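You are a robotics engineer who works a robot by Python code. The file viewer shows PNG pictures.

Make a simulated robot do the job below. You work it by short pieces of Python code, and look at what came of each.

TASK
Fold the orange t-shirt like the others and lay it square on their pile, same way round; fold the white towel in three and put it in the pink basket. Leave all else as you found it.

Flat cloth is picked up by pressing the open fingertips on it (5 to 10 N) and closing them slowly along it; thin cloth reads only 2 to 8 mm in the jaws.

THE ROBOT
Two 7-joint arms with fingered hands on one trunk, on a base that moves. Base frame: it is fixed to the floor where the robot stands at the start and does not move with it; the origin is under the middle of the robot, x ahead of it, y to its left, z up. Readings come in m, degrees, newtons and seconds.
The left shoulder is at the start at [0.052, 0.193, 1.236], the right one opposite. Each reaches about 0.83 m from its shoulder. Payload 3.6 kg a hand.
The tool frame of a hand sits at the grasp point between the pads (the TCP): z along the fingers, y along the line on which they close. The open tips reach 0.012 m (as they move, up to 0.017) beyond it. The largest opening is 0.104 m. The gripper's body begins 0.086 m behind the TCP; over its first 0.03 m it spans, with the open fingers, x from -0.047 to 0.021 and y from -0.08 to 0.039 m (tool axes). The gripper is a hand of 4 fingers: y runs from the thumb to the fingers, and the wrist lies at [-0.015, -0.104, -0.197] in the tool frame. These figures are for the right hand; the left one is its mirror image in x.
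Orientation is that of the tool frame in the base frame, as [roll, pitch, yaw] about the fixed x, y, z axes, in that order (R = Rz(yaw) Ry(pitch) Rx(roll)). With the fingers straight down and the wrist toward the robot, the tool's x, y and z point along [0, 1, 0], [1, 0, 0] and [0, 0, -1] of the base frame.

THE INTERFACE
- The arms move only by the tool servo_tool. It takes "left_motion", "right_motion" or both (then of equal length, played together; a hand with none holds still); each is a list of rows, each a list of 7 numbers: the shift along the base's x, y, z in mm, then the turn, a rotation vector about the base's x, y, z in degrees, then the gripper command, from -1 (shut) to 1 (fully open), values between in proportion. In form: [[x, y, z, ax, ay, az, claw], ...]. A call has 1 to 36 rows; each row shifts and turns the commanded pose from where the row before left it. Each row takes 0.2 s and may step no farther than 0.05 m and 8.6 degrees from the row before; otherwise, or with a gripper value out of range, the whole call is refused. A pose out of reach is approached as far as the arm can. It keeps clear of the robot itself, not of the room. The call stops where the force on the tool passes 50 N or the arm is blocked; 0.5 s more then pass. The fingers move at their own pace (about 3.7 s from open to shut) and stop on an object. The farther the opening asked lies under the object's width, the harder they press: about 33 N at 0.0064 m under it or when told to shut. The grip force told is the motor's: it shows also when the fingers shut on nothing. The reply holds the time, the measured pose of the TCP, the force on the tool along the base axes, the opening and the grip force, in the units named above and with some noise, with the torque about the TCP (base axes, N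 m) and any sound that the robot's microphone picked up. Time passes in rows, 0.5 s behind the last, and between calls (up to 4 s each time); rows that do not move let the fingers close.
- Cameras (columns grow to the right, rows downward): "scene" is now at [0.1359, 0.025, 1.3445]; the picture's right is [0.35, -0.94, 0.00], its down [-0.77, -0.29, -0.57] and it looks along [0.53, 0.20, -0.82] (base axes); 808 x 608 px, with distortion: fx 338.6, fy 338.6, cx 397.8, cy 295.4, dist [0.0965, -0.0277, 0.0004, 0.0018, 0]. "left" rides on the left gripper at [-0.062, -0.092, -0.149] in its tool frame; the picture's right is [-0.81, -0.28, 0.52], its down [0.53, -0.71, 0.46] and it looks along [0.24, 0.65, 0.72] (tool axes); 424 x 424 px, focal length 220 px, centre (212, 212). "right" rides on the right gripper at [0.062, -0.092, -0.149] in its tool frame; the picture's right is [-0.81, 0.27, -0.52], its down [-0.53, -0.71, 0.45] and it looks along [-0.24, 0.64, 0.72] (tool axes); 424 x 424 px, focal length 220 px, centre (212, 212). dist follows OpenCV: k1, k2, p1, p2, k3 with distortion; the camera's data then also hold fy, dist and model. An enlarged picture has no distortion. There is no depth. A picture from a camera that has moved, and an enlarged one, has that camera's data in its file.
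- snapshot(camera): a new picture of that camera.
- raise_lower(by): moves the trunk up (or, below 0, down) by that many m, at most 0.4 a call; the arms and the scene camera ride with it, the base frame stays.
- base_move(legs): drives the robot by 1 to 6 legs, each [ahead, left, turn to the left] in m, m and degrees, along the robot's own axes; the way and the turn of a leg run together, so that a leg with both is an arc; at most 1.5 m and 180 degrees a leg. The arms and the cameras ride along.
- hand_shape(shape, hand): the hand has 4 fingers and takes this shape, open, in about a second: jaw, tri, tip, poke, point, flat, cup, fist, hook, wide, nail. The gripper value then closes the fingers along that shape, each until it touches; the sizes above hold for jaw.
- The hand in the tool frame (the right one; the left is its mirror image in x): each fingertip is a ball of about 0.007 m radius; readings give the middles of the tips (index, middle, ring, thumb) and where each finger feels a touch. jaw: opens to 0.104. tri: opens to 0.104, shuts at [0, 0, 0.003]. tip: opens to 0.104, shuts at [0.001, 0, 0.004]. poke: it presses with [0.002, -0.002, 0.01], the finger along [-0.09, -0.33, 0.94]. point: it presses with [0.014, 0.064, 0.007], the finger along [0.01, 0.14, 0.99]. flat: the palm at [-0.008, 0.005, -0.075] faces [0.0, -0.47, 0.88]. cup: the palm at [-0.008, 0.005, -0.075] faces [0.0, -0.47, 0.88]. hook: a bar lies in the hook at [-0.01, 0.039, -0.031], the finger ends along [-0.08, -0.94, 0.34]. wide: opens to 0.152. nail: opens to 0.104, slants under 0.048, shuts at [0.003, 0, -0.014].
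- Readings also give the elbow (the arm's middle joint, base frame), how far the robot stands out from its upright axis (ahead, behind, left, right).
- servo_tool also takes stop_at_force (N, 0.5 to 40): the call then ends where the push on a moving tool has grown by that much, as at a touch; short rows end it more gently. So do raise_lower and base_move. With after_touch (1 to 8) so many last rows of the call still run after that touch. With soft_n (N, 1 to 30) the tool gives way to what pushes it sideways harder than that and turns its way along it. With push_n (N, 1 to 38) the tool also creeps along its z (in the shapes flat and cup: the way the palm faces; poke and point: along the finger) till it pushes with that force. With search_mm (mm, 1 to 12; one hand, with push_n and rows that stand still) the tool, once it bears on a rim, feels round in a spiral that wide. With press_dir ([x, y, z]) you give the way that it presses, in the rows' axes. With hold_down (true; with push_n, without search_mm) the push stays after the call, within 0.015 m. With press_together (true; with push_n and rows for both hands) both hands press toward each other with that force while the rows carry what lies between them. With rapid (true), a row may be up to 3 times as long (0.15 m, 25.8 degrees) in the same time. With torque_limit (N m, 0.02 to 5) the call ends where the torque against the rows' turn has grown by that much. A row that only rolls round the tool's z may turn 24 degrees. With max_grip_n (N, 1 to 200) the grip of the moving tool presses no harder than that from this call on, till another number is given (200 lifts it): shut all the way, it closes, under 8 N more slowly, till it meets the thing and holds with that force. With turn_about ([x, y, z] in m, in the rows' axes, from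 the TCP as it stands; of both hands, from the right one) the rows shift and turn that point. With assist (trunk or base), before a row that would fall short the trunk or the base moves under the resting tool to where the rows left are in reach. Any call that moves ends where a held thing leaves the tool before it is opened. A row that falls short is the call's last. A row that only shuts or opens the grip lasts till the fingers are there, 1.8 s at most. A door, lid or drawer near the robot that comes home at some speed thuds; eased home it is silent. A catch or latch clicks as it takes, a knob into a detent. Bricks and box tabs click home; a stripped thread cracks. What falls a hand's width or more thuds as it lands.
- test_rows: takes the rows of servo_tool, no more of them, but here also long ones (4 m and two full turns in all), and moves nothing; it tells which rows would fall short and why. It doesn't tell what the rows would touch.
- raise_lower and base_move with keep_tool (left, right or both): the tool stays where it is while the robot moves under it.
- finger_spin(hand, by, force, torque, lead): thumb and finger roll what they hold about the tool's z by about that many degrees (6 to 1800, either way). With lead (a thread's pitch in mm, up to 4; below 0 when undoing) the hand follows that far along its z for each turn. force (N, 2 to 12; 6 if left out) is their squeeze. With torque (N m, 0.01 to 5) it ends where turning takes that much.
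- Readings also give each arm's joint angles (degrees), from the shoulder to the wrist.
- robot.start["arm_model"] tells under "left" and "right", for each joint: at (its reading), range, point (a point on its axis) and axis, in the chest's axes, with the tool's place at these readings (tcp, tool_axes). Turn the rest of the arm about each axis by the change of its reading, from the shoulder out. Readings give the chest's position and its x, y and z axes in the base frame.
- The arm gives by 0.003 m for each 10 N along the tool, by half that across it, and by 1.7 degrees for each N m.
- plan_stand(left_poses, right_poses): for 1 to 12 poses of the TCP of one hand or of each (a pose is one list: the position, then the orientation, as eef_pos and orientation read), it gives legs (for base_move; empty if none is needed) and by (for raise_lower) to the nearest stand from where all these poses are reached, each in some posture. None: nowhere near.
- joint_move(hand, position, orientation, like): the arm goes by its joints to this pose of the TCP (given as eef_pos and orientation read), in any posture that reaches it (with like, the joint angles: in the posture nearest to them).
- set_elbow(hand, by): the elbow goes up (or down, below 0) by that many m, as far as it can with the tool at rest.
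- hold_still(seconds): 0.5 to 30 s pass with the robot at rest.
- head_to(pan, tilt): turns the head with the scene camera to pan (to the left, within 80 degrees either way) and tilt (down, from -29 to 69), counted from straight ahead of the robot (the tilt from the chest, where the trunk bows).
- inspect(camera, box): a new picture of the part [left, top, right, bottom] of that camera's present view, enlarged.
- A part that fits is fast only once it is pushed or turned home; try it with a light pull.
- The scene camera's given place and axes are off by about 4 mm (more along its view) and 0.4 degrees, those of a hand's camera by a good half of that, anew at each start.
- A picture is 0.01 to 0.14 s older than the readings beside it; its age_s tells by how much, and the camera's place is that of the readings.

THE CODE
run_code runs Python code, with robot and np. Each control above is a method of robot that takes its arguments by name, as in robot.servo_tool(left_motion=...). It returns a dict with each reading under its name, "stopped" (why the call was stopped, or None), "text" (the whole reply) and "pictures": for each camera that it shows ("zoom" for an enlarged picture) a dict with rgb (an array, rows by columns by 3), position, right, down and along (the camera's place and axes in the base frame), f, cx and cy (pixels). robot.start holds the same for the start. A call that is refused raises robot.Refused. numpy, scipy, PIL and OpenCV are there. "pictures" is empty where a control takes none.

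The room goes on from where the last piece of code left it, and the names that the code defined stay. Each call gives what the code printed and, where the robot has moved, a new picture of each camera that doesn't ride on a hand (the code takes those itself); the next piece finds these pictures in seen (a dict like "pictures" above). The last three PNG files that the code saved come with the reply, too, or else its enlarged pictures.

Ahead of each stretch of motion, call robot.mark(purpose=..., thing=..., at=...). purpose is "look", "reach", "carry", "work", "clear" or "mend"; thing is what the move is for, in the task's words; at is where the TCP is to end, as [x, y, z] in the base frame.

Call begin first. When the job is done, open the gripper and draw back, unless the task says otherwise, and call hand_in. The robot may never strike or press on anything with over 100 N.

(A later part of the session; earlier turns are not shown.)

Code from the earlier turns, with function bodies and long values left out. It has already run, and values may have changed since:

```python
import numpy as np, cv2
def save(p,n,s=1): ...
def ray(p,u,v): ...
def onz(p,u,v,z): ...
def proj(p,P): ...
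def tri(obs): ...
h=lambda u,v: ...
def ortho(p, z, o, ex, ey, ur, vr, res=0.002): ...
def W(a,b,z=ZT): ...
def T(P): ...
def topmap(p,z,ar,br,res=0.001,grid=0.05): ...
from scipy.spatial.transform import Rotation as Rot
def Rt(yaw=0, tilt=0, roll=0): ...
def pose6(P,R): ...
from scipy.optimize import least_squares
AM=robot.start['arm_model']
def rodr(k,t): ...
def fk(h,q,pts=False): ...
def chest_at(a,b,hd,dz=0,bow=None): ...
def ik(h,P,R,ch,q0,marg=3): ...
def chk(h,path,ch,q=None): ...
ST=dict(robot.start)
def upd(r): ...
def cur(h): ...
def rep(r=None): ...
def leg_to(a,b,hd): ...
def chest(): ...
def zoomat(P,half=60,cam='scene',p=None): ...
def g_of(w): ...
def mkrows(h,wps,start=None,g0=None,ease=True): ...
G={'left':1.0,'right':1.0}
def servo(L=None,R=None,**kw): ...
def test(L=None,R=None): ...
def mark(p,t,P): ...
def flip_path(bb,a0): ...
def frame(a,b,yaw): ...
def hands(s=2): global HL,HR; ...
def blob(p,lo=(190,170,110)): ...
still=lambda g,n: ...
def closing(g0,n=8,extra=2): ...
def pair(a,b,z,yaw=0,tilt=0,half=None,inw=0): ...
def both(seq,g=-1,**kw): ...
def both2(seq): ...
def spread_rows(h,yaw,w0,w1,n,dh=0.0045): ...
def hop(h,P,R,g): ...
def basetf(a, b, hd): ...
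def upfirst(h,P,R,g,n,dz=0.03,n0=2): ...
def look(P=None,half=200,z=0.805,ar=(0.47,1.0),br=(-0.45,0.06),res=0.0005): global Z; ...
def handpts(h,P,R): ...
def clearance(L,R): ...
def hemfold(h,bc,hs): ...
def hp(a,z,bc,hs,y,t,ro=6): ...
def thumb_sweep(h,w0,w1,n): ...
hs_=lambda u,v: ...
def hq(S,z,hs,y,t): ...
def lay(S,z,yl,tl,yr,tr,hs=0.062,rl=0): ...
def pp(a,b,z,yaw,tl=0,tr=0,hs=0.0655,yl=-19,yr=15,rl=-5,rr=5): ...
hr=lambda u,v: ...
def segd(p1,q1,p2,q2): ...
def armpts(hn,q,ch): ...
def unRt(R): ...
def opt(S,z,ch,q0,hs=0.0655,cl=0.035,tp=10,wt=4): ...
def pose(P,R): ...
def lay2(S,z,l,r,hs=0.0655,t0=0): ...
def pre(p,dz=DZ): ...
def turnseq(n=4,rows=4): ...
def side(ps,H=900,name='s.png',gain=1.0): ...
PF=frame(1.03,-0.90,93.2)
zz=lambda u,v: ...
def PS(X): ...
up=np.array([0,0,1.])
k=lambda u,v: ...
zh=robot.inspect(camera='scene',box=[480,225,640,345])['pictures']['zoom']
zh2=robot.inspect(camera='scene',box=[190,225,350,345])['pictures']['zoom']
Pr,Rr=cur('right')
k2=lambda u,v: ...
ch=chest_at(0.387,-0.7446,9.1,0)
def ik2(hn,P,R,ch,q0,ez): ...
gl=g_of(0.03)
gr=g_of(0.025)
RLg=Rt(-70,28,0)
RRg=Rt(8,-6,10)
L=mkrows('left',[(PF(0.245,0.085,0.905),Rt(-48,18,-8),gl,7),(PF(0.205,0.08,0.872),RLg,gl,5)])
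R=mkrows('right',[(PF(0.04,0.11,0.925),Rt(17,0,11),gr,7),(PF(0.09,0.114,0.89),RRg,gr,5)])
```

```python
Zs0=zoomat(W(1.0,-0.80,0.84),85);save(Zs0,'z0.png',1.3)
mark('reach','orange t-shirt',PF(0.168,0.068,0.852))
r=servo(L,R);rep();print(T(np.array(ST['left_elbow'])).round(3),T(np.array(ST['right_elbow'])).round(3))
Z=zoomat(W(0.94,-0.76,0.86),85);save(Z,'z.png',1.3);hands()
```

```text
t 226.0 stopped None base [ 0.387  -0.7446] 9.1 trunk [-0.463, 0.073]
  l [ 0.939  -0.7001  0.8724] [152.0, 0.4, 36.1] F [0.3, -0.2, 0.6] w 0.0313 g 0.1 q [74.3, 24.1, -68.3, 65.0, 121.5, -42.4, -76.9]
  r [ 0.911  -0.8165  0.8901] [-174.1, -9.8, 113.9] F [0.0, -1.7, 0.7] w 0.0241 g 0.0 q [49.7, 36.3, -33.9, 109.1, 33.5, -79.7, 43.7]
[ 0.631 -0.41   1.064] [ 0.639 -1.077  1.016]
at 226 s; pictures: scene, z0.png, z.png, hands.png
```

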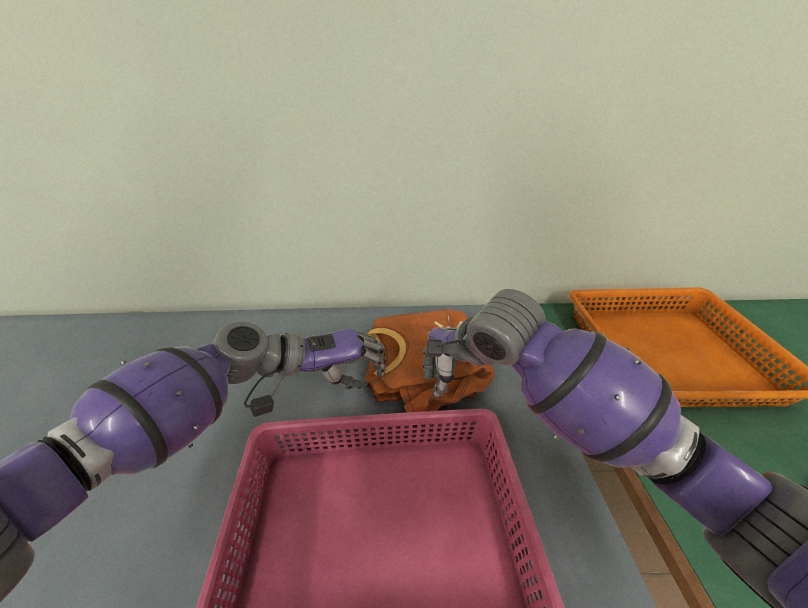

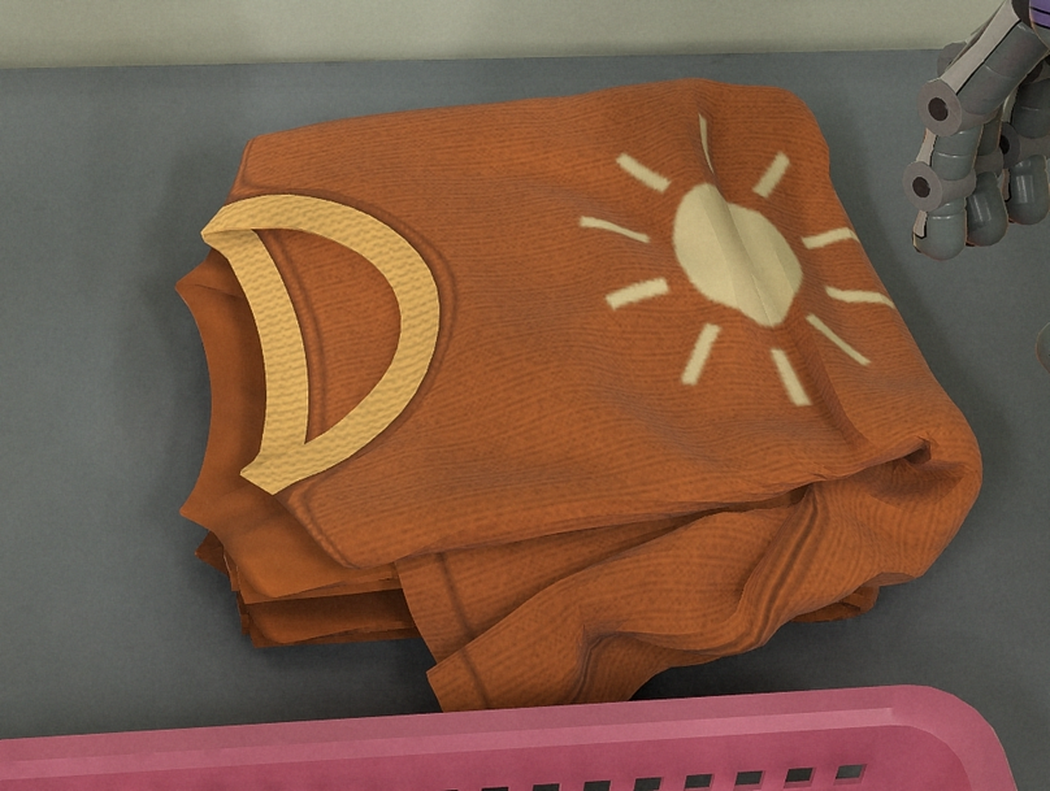

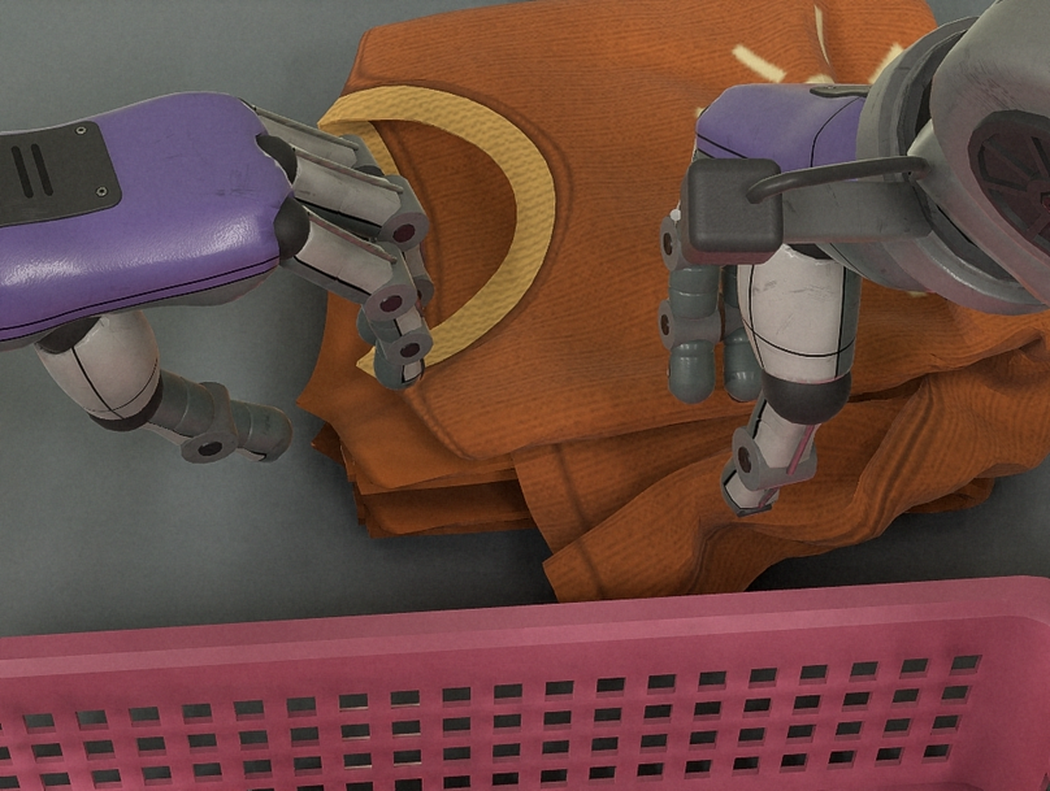

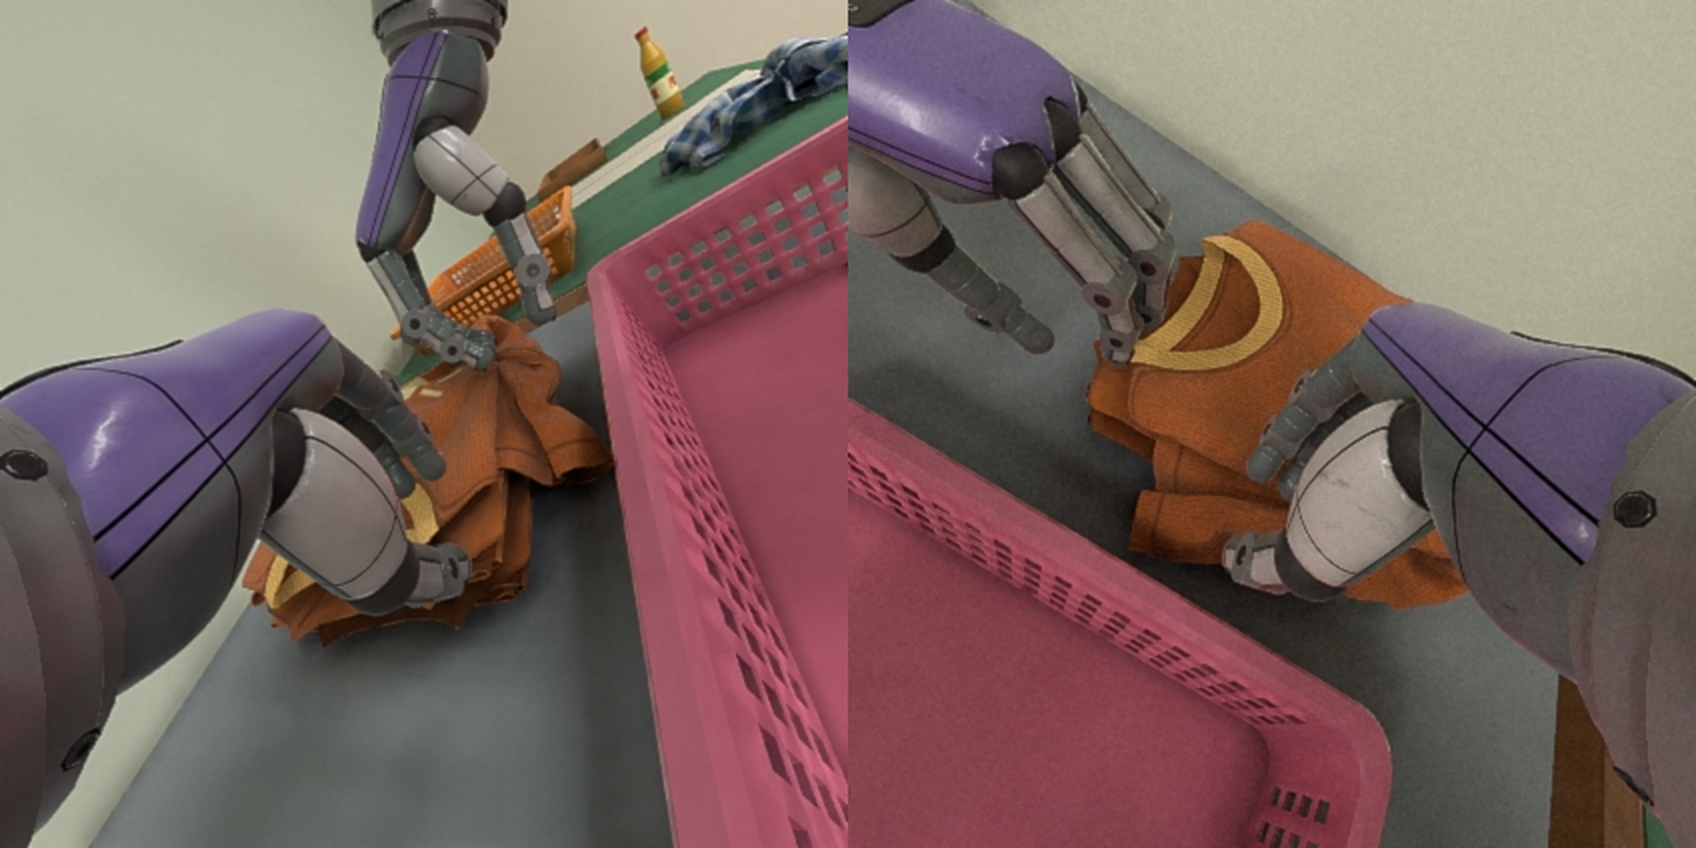

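```python
gl=g_of(0.034)
L=mkrows('left',[(PF(0.183,0.075,0.860),RLg,gl,3),(PF(0.163,0.071,0.858),RLg,gl,3)])
r=servo(L,None,stop_at_force=5);rep()
Z=zoomat(W(0.94,-0.75,0.85),55);save(Z,'z.png',1.3)
zl=robot.inspect(camera='left',box=[170,130,340,300])['pictures']['zoom'];side([zl],1060,name='s6.png',gain=1.5)
zr=robot.inspect(camera='right',box=[90,130,220,260])['pictures']['zoom'];side([zr],848,name='s7.png',gain=1.6)
```

```text
t 228.2 stopped None base [ 0.387  -0.7446] 9.1 trunk [-0.463, 0.073]
  l [ 0.9499 -0.74    0.8581] [152.4, -0.4, 35.6] F [-0.7, 0.7, 2.1] w 0.035 g 0.0 q [75.1, 16.9, -70.2, 58.0, 121.3, -40.7, -78.9]
  r [ 0.9107 -0.8166  0.8904] [-174.2, -9.9, 114.0] F [0.2, -1.4, 0.4] w 0.0241 g 0.1 q [49.7, 36.4, -33.8, 109.1, 33.6, -79.6, 43.6]
at 228 s; pictures: scene, z.png, s6.png, s7.png
```

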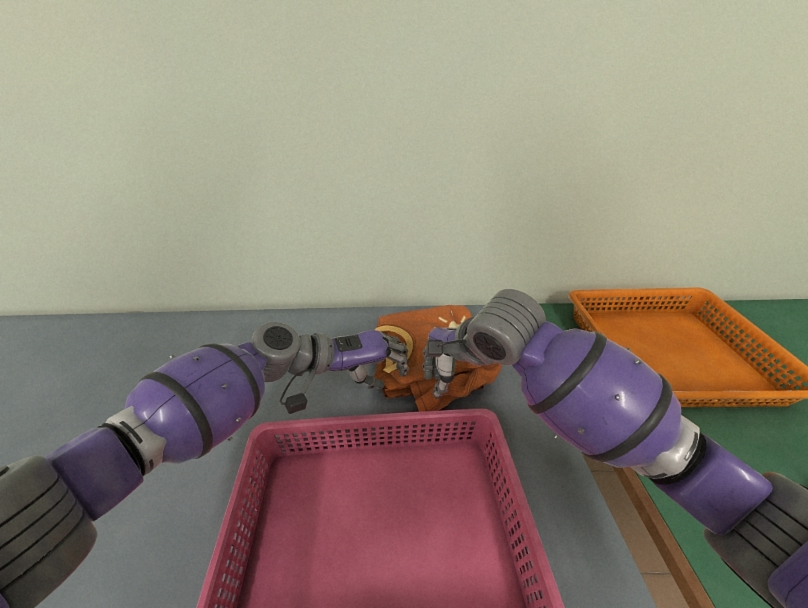

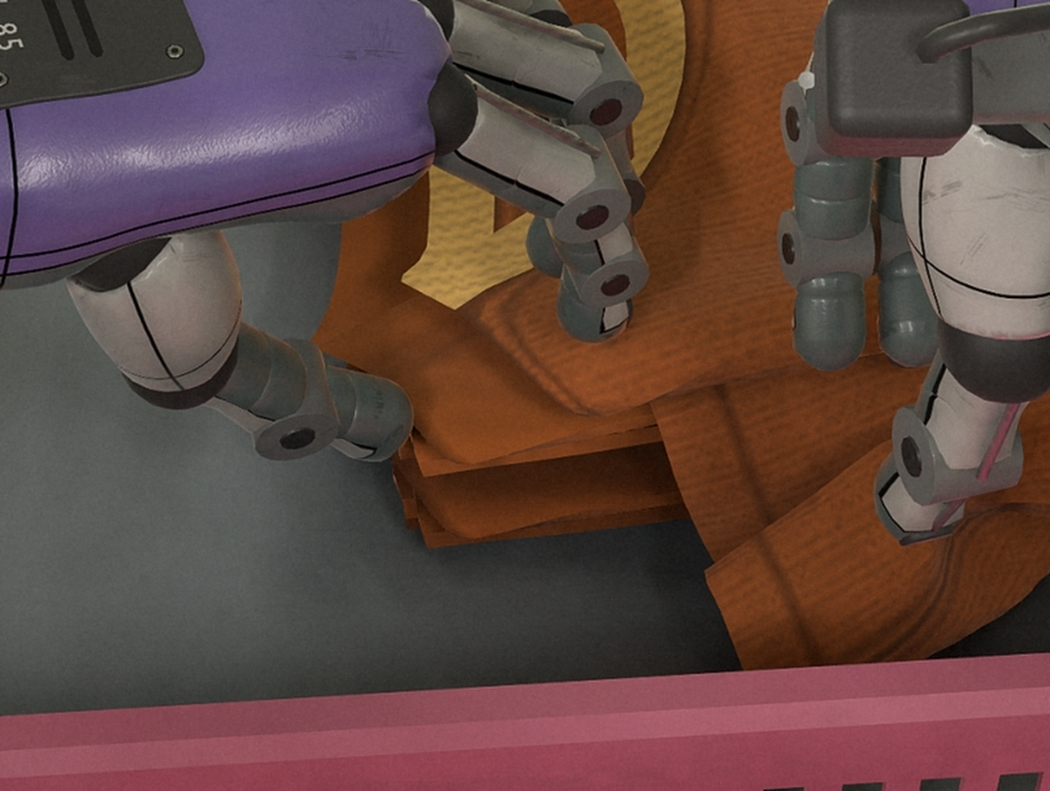

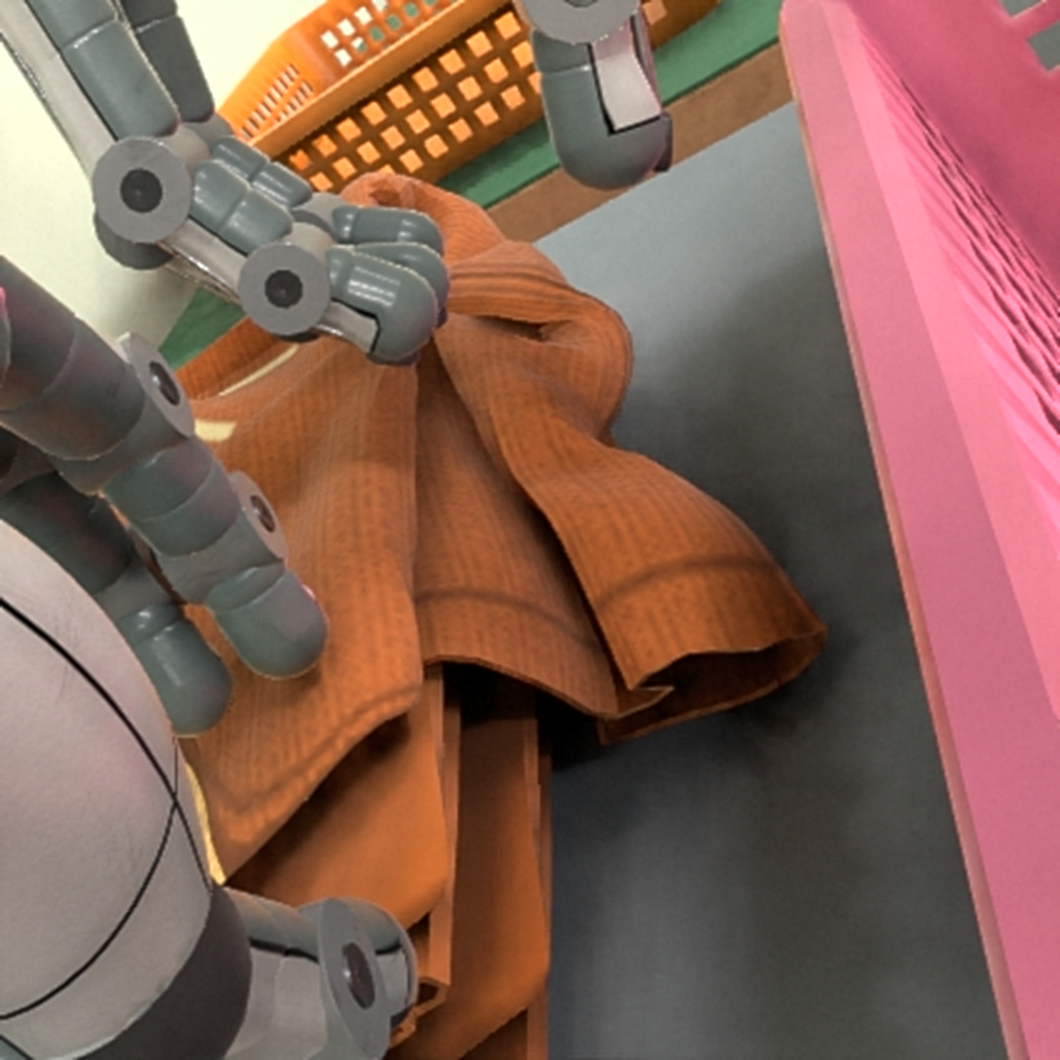

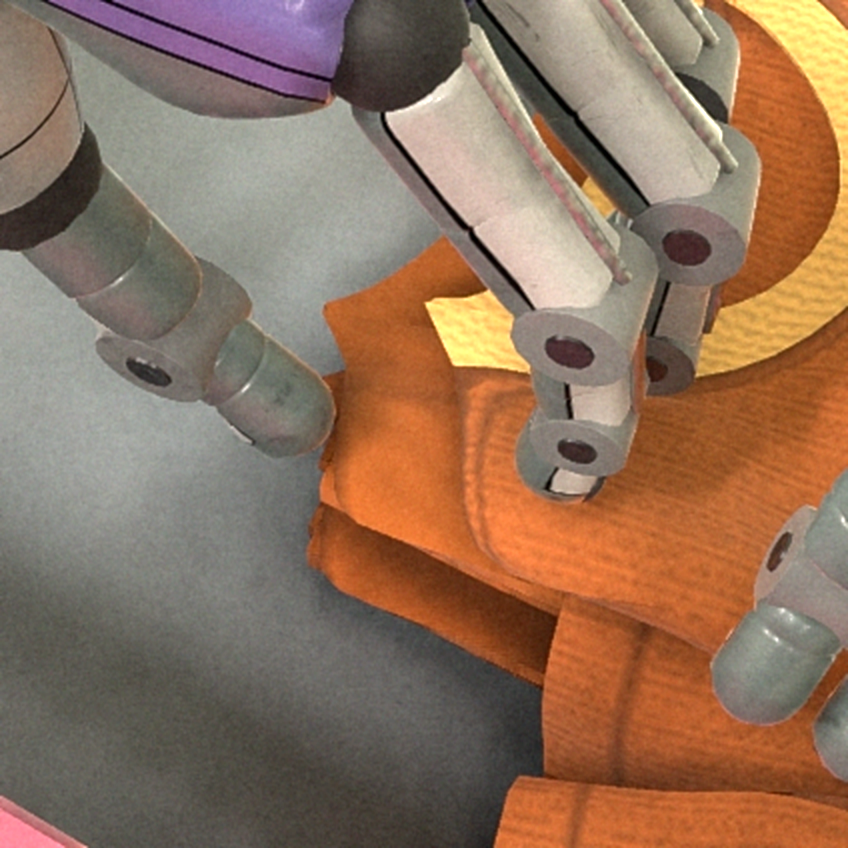

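```python
k3=lambda u,v:((u+.5)/2-.5,(v+.5)/2-.5)
pts={'pile collar near':[(Z,*zz(318,341)),(zr,*k3(323,302))],
'pile near sh':[(Z,*zz(470,464)),(zr,*k3(345,505)),(zl,*k(440,900))],
'pile low sh':[(Z,*zz(470,538)),(zr,*k3(330,580)),(zl,*k(545,980))],
'G collar':[(Z,*zz(402,277)),(zr,*k3(426,300))],
'G2':[(Z,*zz(455,308)),(zr,*k3(455,366))],
'D':[(Z,*zz(600,415)),(zr,*k3(510,575)),(zl,*k(415,703))],
'C':[(Z,*zz(651,402)),(zr,*k3(562,597)),(zl,*k(425,662))],
'B':[(Z,*zz(706,574)),(zr,*k3(512,778)),(zl,*k(630,688))],
'thumb disc':[(Z,*zz(296,437)),(zr,*k3(149,371)),(zl,*k(357,975))]}
for n_,o in pts.items():
    X,e=tri(o);print(n_,T(X).round(3),PS(X),e)
Pl,Rl=cur('left');print([PS(Pl+Rl@np.array(p)) for p in ST['left_fingertips']]);print(ST['text'])
Zw=zoomat(W(1.0,-0.82,0.84),95);save(Zw,'z.png',1.3)
```

```text
pile collar near [ 0.967 -0.708  0.839] [0.195 0.053 0.839] [0.0007, 0.0007]
pile near sh [ 0.939 -0.736  0.835] [0.169 0.082 0.835] [0.0026, 0.0021, 0.0007]
pile low sh [ 0.935 -0.737  0.815] [0.168 0.086 0.815] [0.0014, 0.0011, 0.0004]
G collar [ 0.969 -0.725  0.854] [0.178 0.051 0.854] [0.0002, 0.0002]
G2 [ 0.964 -0.736  0.851] [0.168 0.057 0.851] [0.0002, 0.0002]
D [ 0.941 -0.764  0.845] [0.141 0.081 0.845] [0.0002, 0.001, 0.0009]
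C [ 0.943 -0.774  0.845] [0.131 0.08  0.845] [0.0011, 0.0008, 0.0004]
B [ 0.922 -0.783  0.82 ] [0.122 0.102 0.82 ] [0.0008, 0.0008, 0.0006]
thumb disc [ 0.928 -0.705  0.857] [0.201 0.091 0.857] [0.0008, 0.0006, 0.0003]
[array([0.141, 0.07 , 0.865]), array([0.145, 0.053, 0.866]), array([0.151, 0.039, 0.869]), array([0.184, 0.077, 0.843])]
time_s: 228.2
left_eef_pos: [1.1163, -0.4515, 0.8581]
left_orientation: [152.4, -0.4, 35.6]
left_ft_force: [-0.7, 0.7, 2.1]
left_wrist_torque: [0.08, 0.1, -0.01]
left_width: 0.035
left_finger_force: 0.0
left_shape: jaw
left_fingertips: [[-0.0053, 0.0238, 0.0042], [0.0117, 0.0246, 0.0041], [0.0268, 0.0246, 0.0008], [-0.0003, -0.0254, 0.0034]]
left_touch: [-, -, -, [0.0062, -0.0264, 0.011]]
left_joint angles: [75.1, 16.9, -70.2, 58.0, 121.3, -40.7, -78.9]
left_elbow: [0.745, -0.252, 1.06]
right_eef_pos: [1.0996, -0.5359, 0.8904]
right_orientation: [-174.2, -9.9, 114.0]
right_ft_force: [0.2, -1.4, 0.4]
right_wrist_torque: [0.15, 0.02, 0.04]
right_width: 0.0241
right_finger_force: 0.1
right_shape: jaw
right_fingertips: [[0.0065, 0.0187, 0.0045], [-0.011, 0.0197, 0.004], [-0.0277, 0.0206, -0.0001], [0.0002, -0.0214, 0.0039]]
right_joint angles: [49.7, 36.4, -33.8, 109.1, 33.6, -79.6, 43.6]
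right_elbow: [0.91, -0.861, 1.016]
left joints allow a turn about the tool's z of: [30.0, -20.0]
trunk travel left (down, up): [-0.463, 0.073]
robot x, y, heading: [0.5762, -0.6101, 25.0]
stands out: [0.6, 0.26, 0.33, 0.44]
chest position: [0.6081, -0.6002, 1.242]
chest axes: [[0.8423, 0.3941, -0.3676], [-0.4238, 0.9058, 0.0], [0.333, 0.1558, 0.93]]
head pan, tilt: [-10.9, 38.0]
at 228 s; pictures: z.png
```

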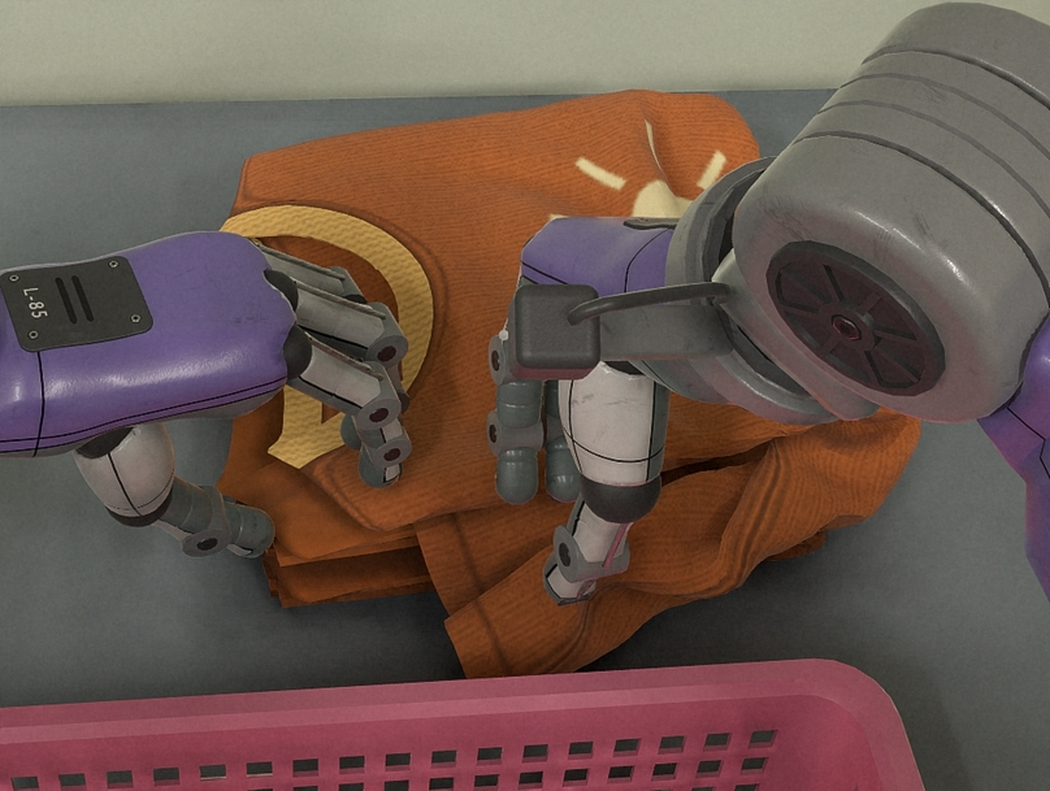

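```python
for nm,u0,u1,z in[('far shoulder',(252,137),(246,160),0.855),('ray',(619,156),(579,160),0.868),('low fold corner',(876,600),(820,545),0.812),('low near sh',(254,645),(284,605),0.806)]:
    print(nm,T(onz(Zs0,*zz(*u0),z)).round(3),T(onz(Zw,*zz(*u1),z)).round(3))
mark('mend','orange t-shirt',PF(0.143,0.062,0.853))
L=mkrows('left',[(PF(0.164,0.070,0.8655),RLg,gl,2),(PF(0.144,0.062,0.864),RLg,gl,3)],ease=False)
r=servo(L,None);rep();print(ST['left_touch'])
Z=zoomat(W(0.95,-0.76,0.85),55);save(Z,'z.png',1.3)
zl=robot.inspect(camera='left',box=[170,170,340,340])['pictures']['zoom'];side([zl],848,name='s6.png',gain=1.5)
zr=robot.inspect(camera='right',box=[100,130,230,260])['pictures']['zoom'];side([zr],848,name='s7.png',gain=1.6)
```

```text
far shoulder [ 1.114 -0.708  0.855] [ 1.119 -0.716  0.855]
ray [ 1.086 -0.838  0.868] [ 1.1   -0.848  0.868]
low fold corner [ 0.94  -0.905  0.812] [ 0.956 -0.92   0.812]
low near sh [ 0.934 -0.711  0.806] [ 0.941 -0.73   0.806]
t 229.9 stopped None base [ 0.387  -0.7446] 9.1 trunk [-0.463, 0.073]
  l [ 0.9603 -0.7604  0.8646] [151.7, -0.1, 36.2] F [-0.1, 0.3, 1.7] w 0.0354 g 0.1 q [75.9, 13.2, -69.5, 54.6, 120.6, -40.4, -78.3]
  r [ 0.9107 -0.8165  0.8904] [-174.2, -9.9, 114.0] F [0.1, -1.4, 0.5] w 0.0241 g 0.2 q [49.7, 36.4, -33.8, 109.1, 33.6, -79.6, 43.6]
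[None, None, None, [-0.0022, -0.0271, 0.0122]]
at 230 s; pictures: scene, z.png, s6.png, s7.png
```

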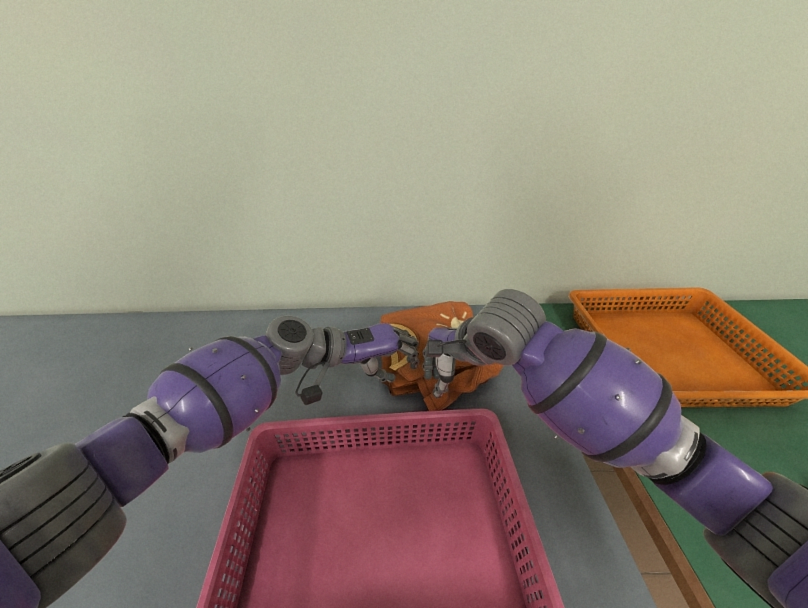

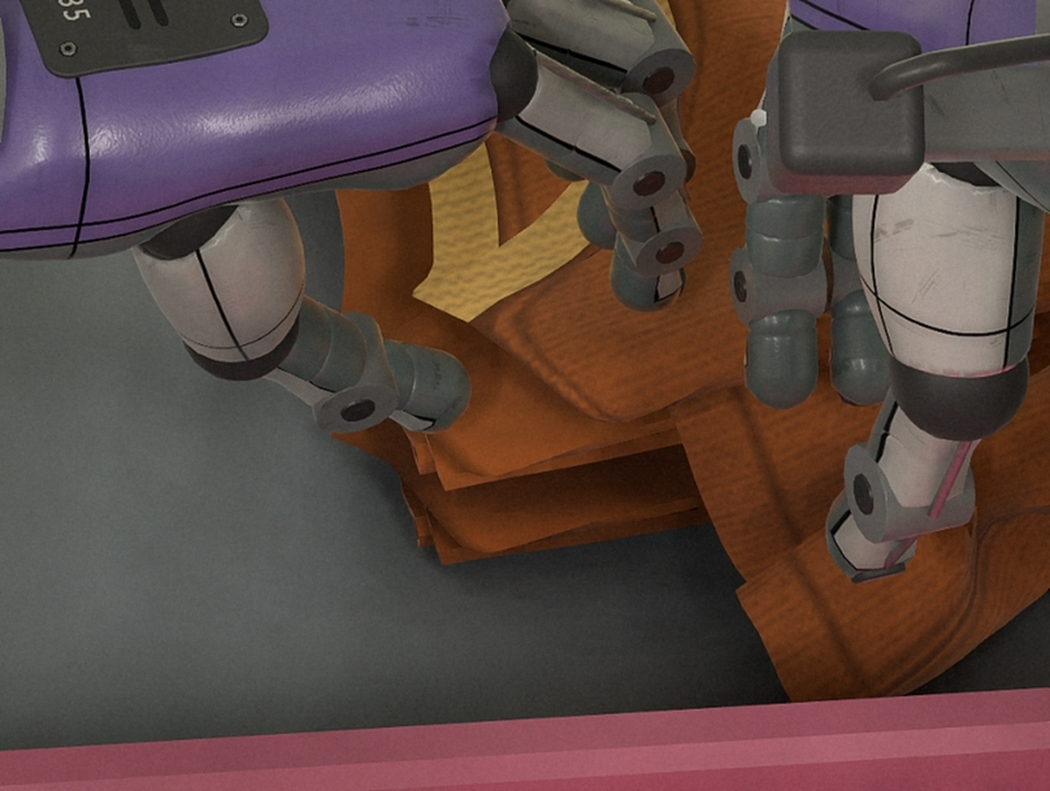

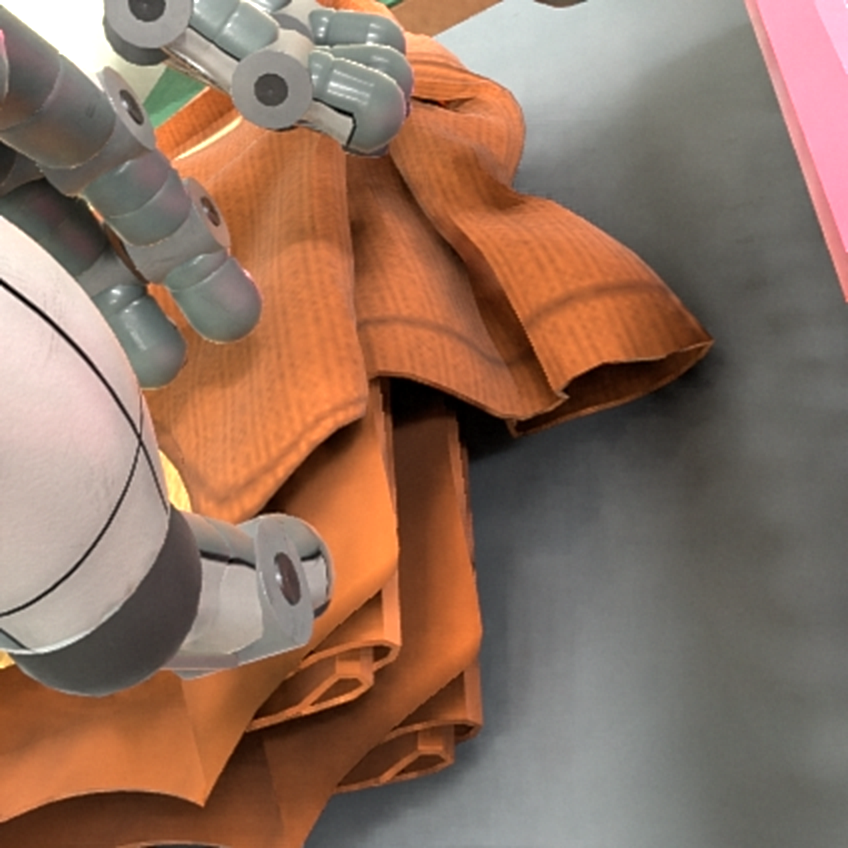

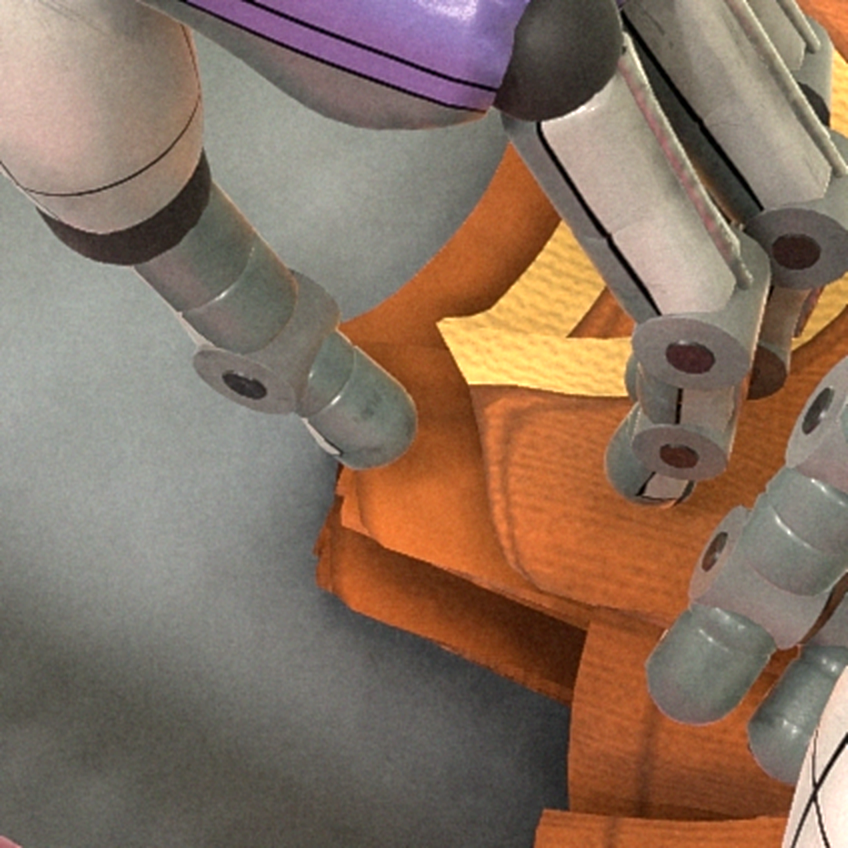

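```python
pts={'pile near sh':[(Z,*zz(445,489)),(zr,*k3(341,525)),(zl,*k3(400,650))],
'pile low sh':[(Z,*zz(444,563)),(zr,*k3(318,585)),(zl,*k3(481,728))],
'G collar':[(Z,*zz(412,295)),(zr,*k3(437,320))],
'G2':[(Z,*zz(468,322)),(zr,*k3(470,385))],
'D':[(Z,*zz(622,421)),(zr,*k3(540,590)),(zl,*k3(364,410))],
'C':[(Z,*zz(671,406)),(zr,*k3(592,609)),(zl,*k3(369,376))],
'B':[(Z,*zz(737,593)),(zr,*k3(540,812)),(zl,*k3(562,398))]}
for n_,o in pts.items():
    X,e=tri(o);print(n_,T(X).round(3),PS(X),e)
Zw2=zoomat(W(1.0,-0.82,0.84),95);save(Zw2,'z.png',1.3)
Pl,Rl=cur('left');print([PS(Pl+Rl@np.array(p)) for p in ST['left_fingertips']])
```

```text
pile near sh [ 0.947 -0.742  0.826] [0.162 0.074 0.826] [0.0008, 0.0006, 0.0003]
pile low sh [ 0.945 -0.742  0.805] [0.163 0.076 0.805] [0.0008, 0.0005, 0.0003]
G collar [ 0.976 -0.737  0.852] [0.166 0.045 0.852] [0.0005, 0.0005]
G2 [ 0.97  -0.748  0.85 ] [0.155 0.051 0.85 ] [0.0003, 0.0003]
D [ 0.949 -0.778  0.844] [0.126 0.074 0.844] [0.0001, 0.0007, 0.0006]
C [ 0.951 -0.788  0.845] [0.117 0.073 0.845] [0.001, 0.0005, 0.0006]
B [ 0.927 -0.8    0.817] [0.106 0.097 0.817] [0.0009, 0.0004, 0.0005]
[array([0.12 , 0.06 , 0.872]), array([0.124, 0.044, 0.873]), array([0.13 , 0.03 , 0.876]), array([0.162, 0.068, 0.851])]
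at 230 s; pictures: z.png
```

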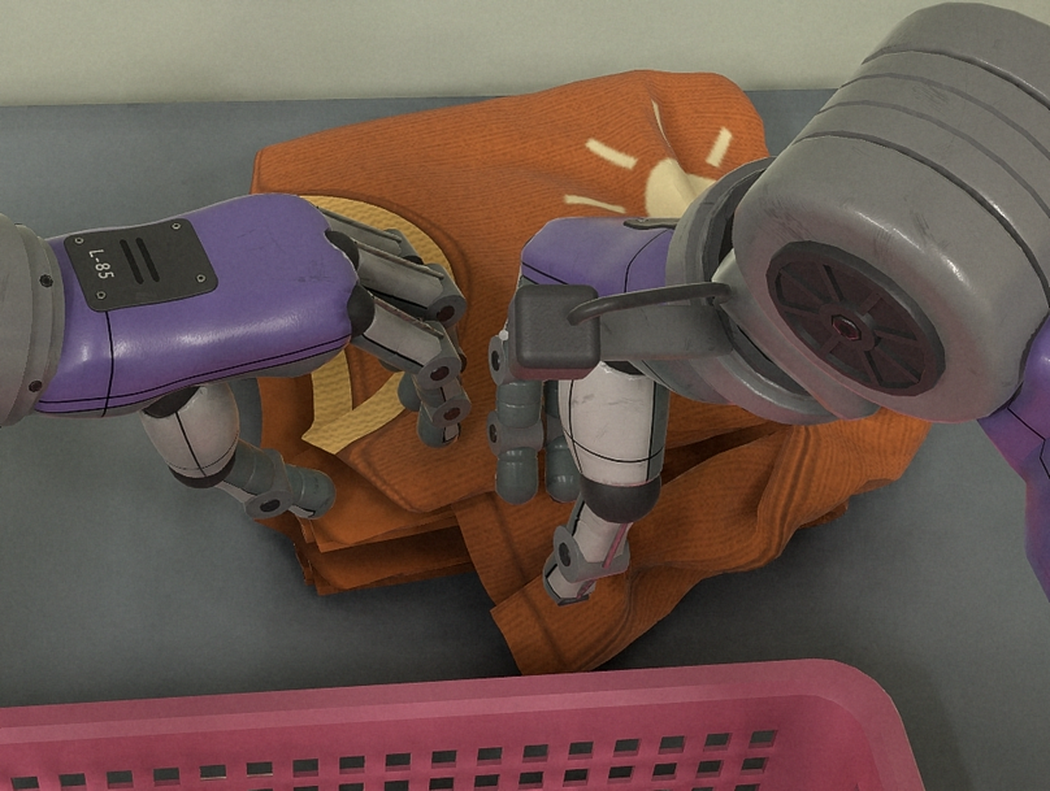

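```python
gl=g_of(0.028);RLg=Rt(-55,6,0)
Pl,Rl=cur('left')
L=mkrows('left',[(Pl+0.008*up,Rt(-68,25,0),G['left'],2),(PF(0.134,0.056,0.872),RLg,gl,4),(PF(0.133,0.055,0.861),RLg,gl,2)],ease=False)
RRg=Rt(12,-4,12)
R=mkrows('right',[(PF(0.045,0.098,0.897),RRg,gr,5),(PF(0.045,0.098,0.897),RRg,gr,3)],ease=False)
test(L,R);print(clearance(L,R))
mark('reach','orange t-shirt',PF(0.133,0.055,0.856))
r=servo(L,R);rep();print(ST['left_touch'])
Z=zoomat(W(0.96,-0.78,0.85),55);save(Z,'z.png',1.3)
zl=robot.inspect(camera='left',box=[170,150,340,320])['pictures']['zoom'];side([zl],848,name='s6.png',gain=1.5)
zr=robot.inspect(camera='right',box=[90,130,240,280])['pictures']['zoom'];side([zr],848,name='s7.png',gain=1.6)
```

```text
every row is in reach
left fingertips at the last pose, as now bent (base frame): [[1.156, -0.495, 0.859], [1.167, -0.482, 0.859], [1.177, -0.47, 0.863], [1.123, -0.461, 0.855]]
right fingertips at the last pose, as now bent (base frame): [[1.143, -0.558, 0.893], [1.152, -0.572, 0.889], [1.161, -0.586, 0.89], [1.111, -0.583, 0.895]]
[0.021 0.031 0.036 0.037 0.035 0.033 0.033 0.034]
t 232.0 stopped None base [ 0.387  -0.7446] 9.1 trunk [-0.463, 0.073]
  l [ 0.9677 -0.77    0.8603] [174.0, 0.1, 50.9] F [0.1, 0.0, 0.6] w 0.025 g 0.0 q [97.2, 8.4, -104.0, 61.2, 97.9, -27.1, -18.0]
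  r [ 0.9295 -0.8612  0.8972] [-175.7, -11.8, 117.8] F [-0.1, -1.5, 0.7] w 0.0241 g 0.2 q [48.3, 42.5, -28.9, 105.7, 43.3, -72.4, 33.9]
[None, None, None, [-0.0022, -0.0271, 0.0122]]
at 232 s; pictures: scene, z.png, s6.png, s7.png
```

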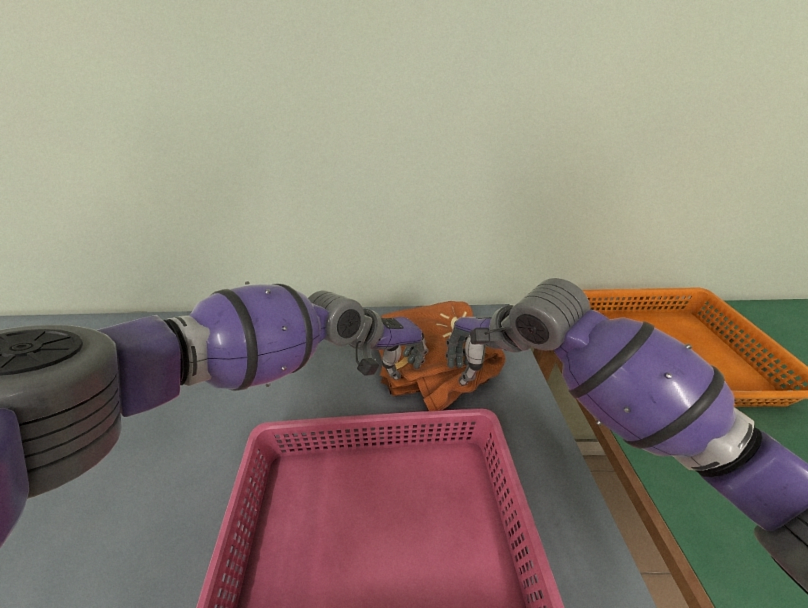

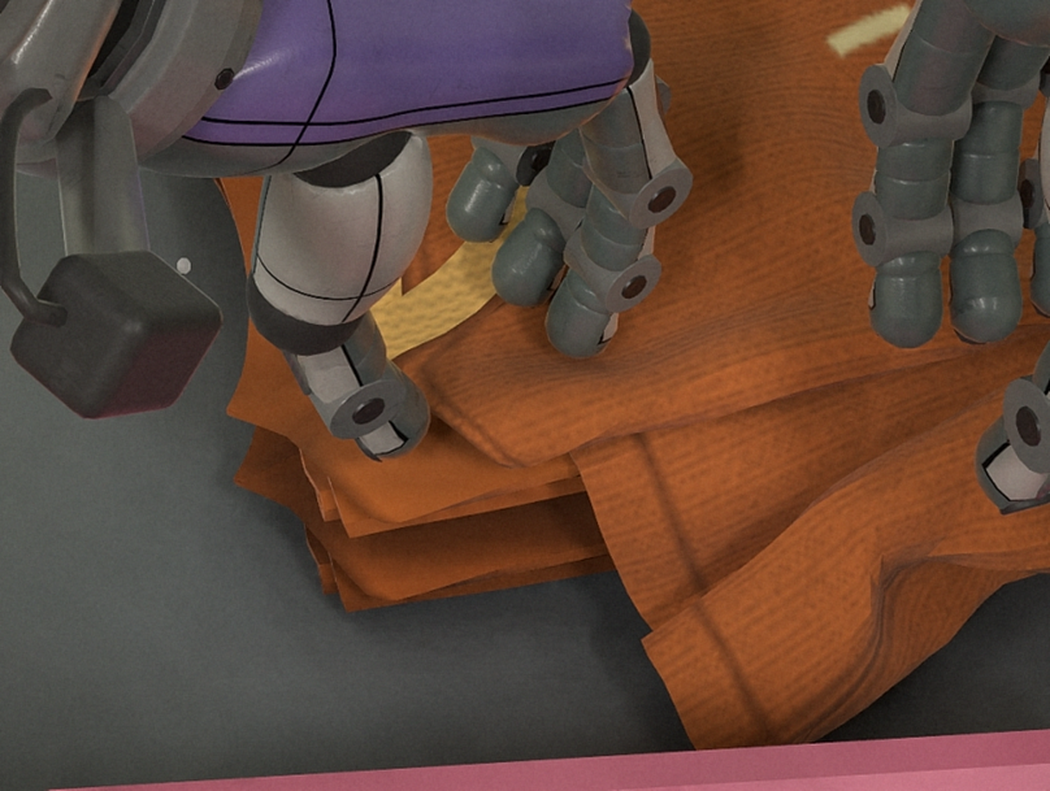

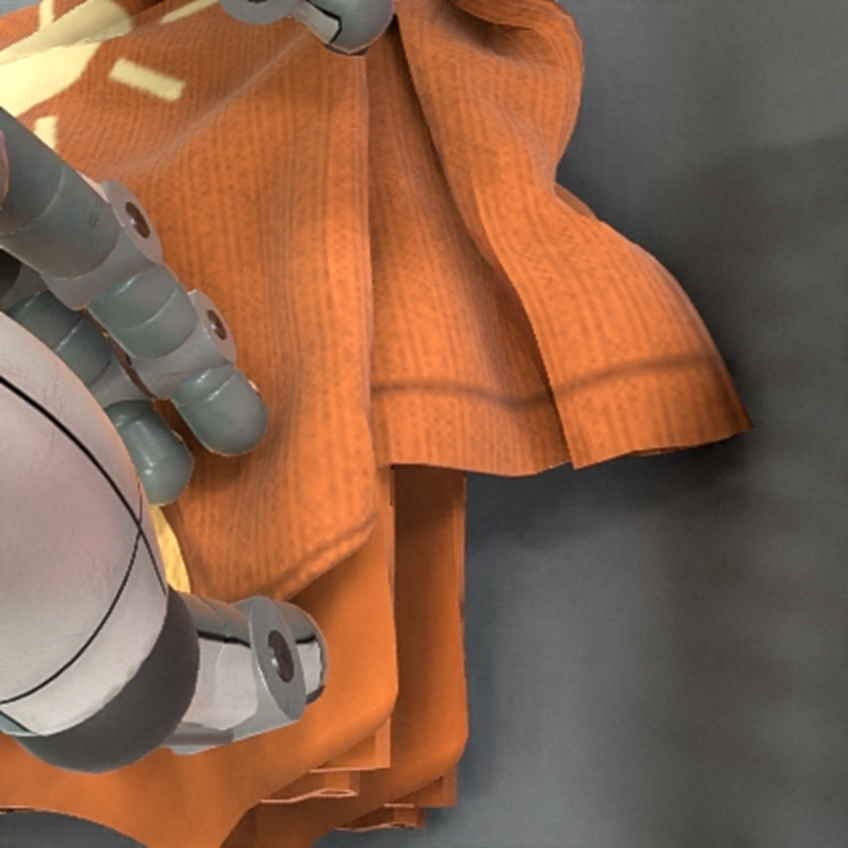

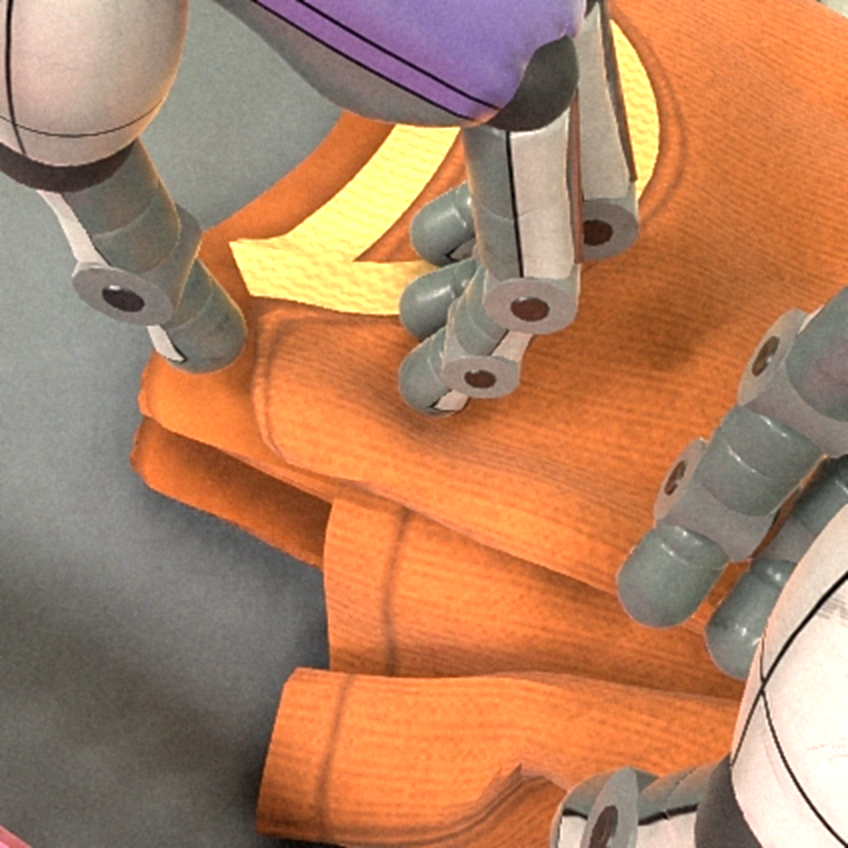

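```python
ST.pop('left_touch',None);ST.pop('right_touch',None)
Pl,Rl=cur('left');yh=Rl[:,1].copy();yh[2]=0;yh/=np.linalg.norm(yh)
rows=still(gl,4)+closing(gl,7,1)
for i in range(4,10): rows[i][0:3]=list(map(float,-yh*2.0))
mark('work','orange t-shirt',PF(0.143,0.061,0.855))
r=servo(rows,None,push_n=5);rep();print(ST.get('left_touch'),ST['left_fingertips'])
Z=zoomat(W(0.96,-0.78,0.85),55);save(Z,'z.png',1.3)
zl=robot.inspect(camera='left',box=[170,150,340,320])['pictures']['zoom'];side([zl],848,name='s6.png',gain=1.5)
zr=robot.inspect(camera='right',box=[90,130,240,280])['pictures']['zoom'];side([zr],848,name='s7.png',gain=1.6)
```

```text
t 234.9 stopped None base [ 0.387  -0.7446] 9.1 trunk [-0.463, 0.073]
  l [ 0.9601 -0.7623  0.8548] [173.6, 0.3, 50.9] F [-1.2, -1.9, 6.8] w 0.0052 g 33.0 q [96.6, 10.5, -104.3, 63.8, 96.5, -25.9, -17.0]
  r [ 0.9289 -0.8612  0.8971] [-175.7, -11.8, 117.8] F [-0.1, -1.4, 0.6] w 0.0241 g 0.1 q [48.2, 42.5, -28.9, 105.7, 43.3, -72.3, 33.9]
None [[-0.0058, 0.0133, 0.0039], [0.0122, 0.0081, 0.0036], [0.0268, 0.0061, 0.0002], [-0.0014, 0.0, -0.001]]
at 235 s; pictures: scene, z.png, s6.png, s7.png
```

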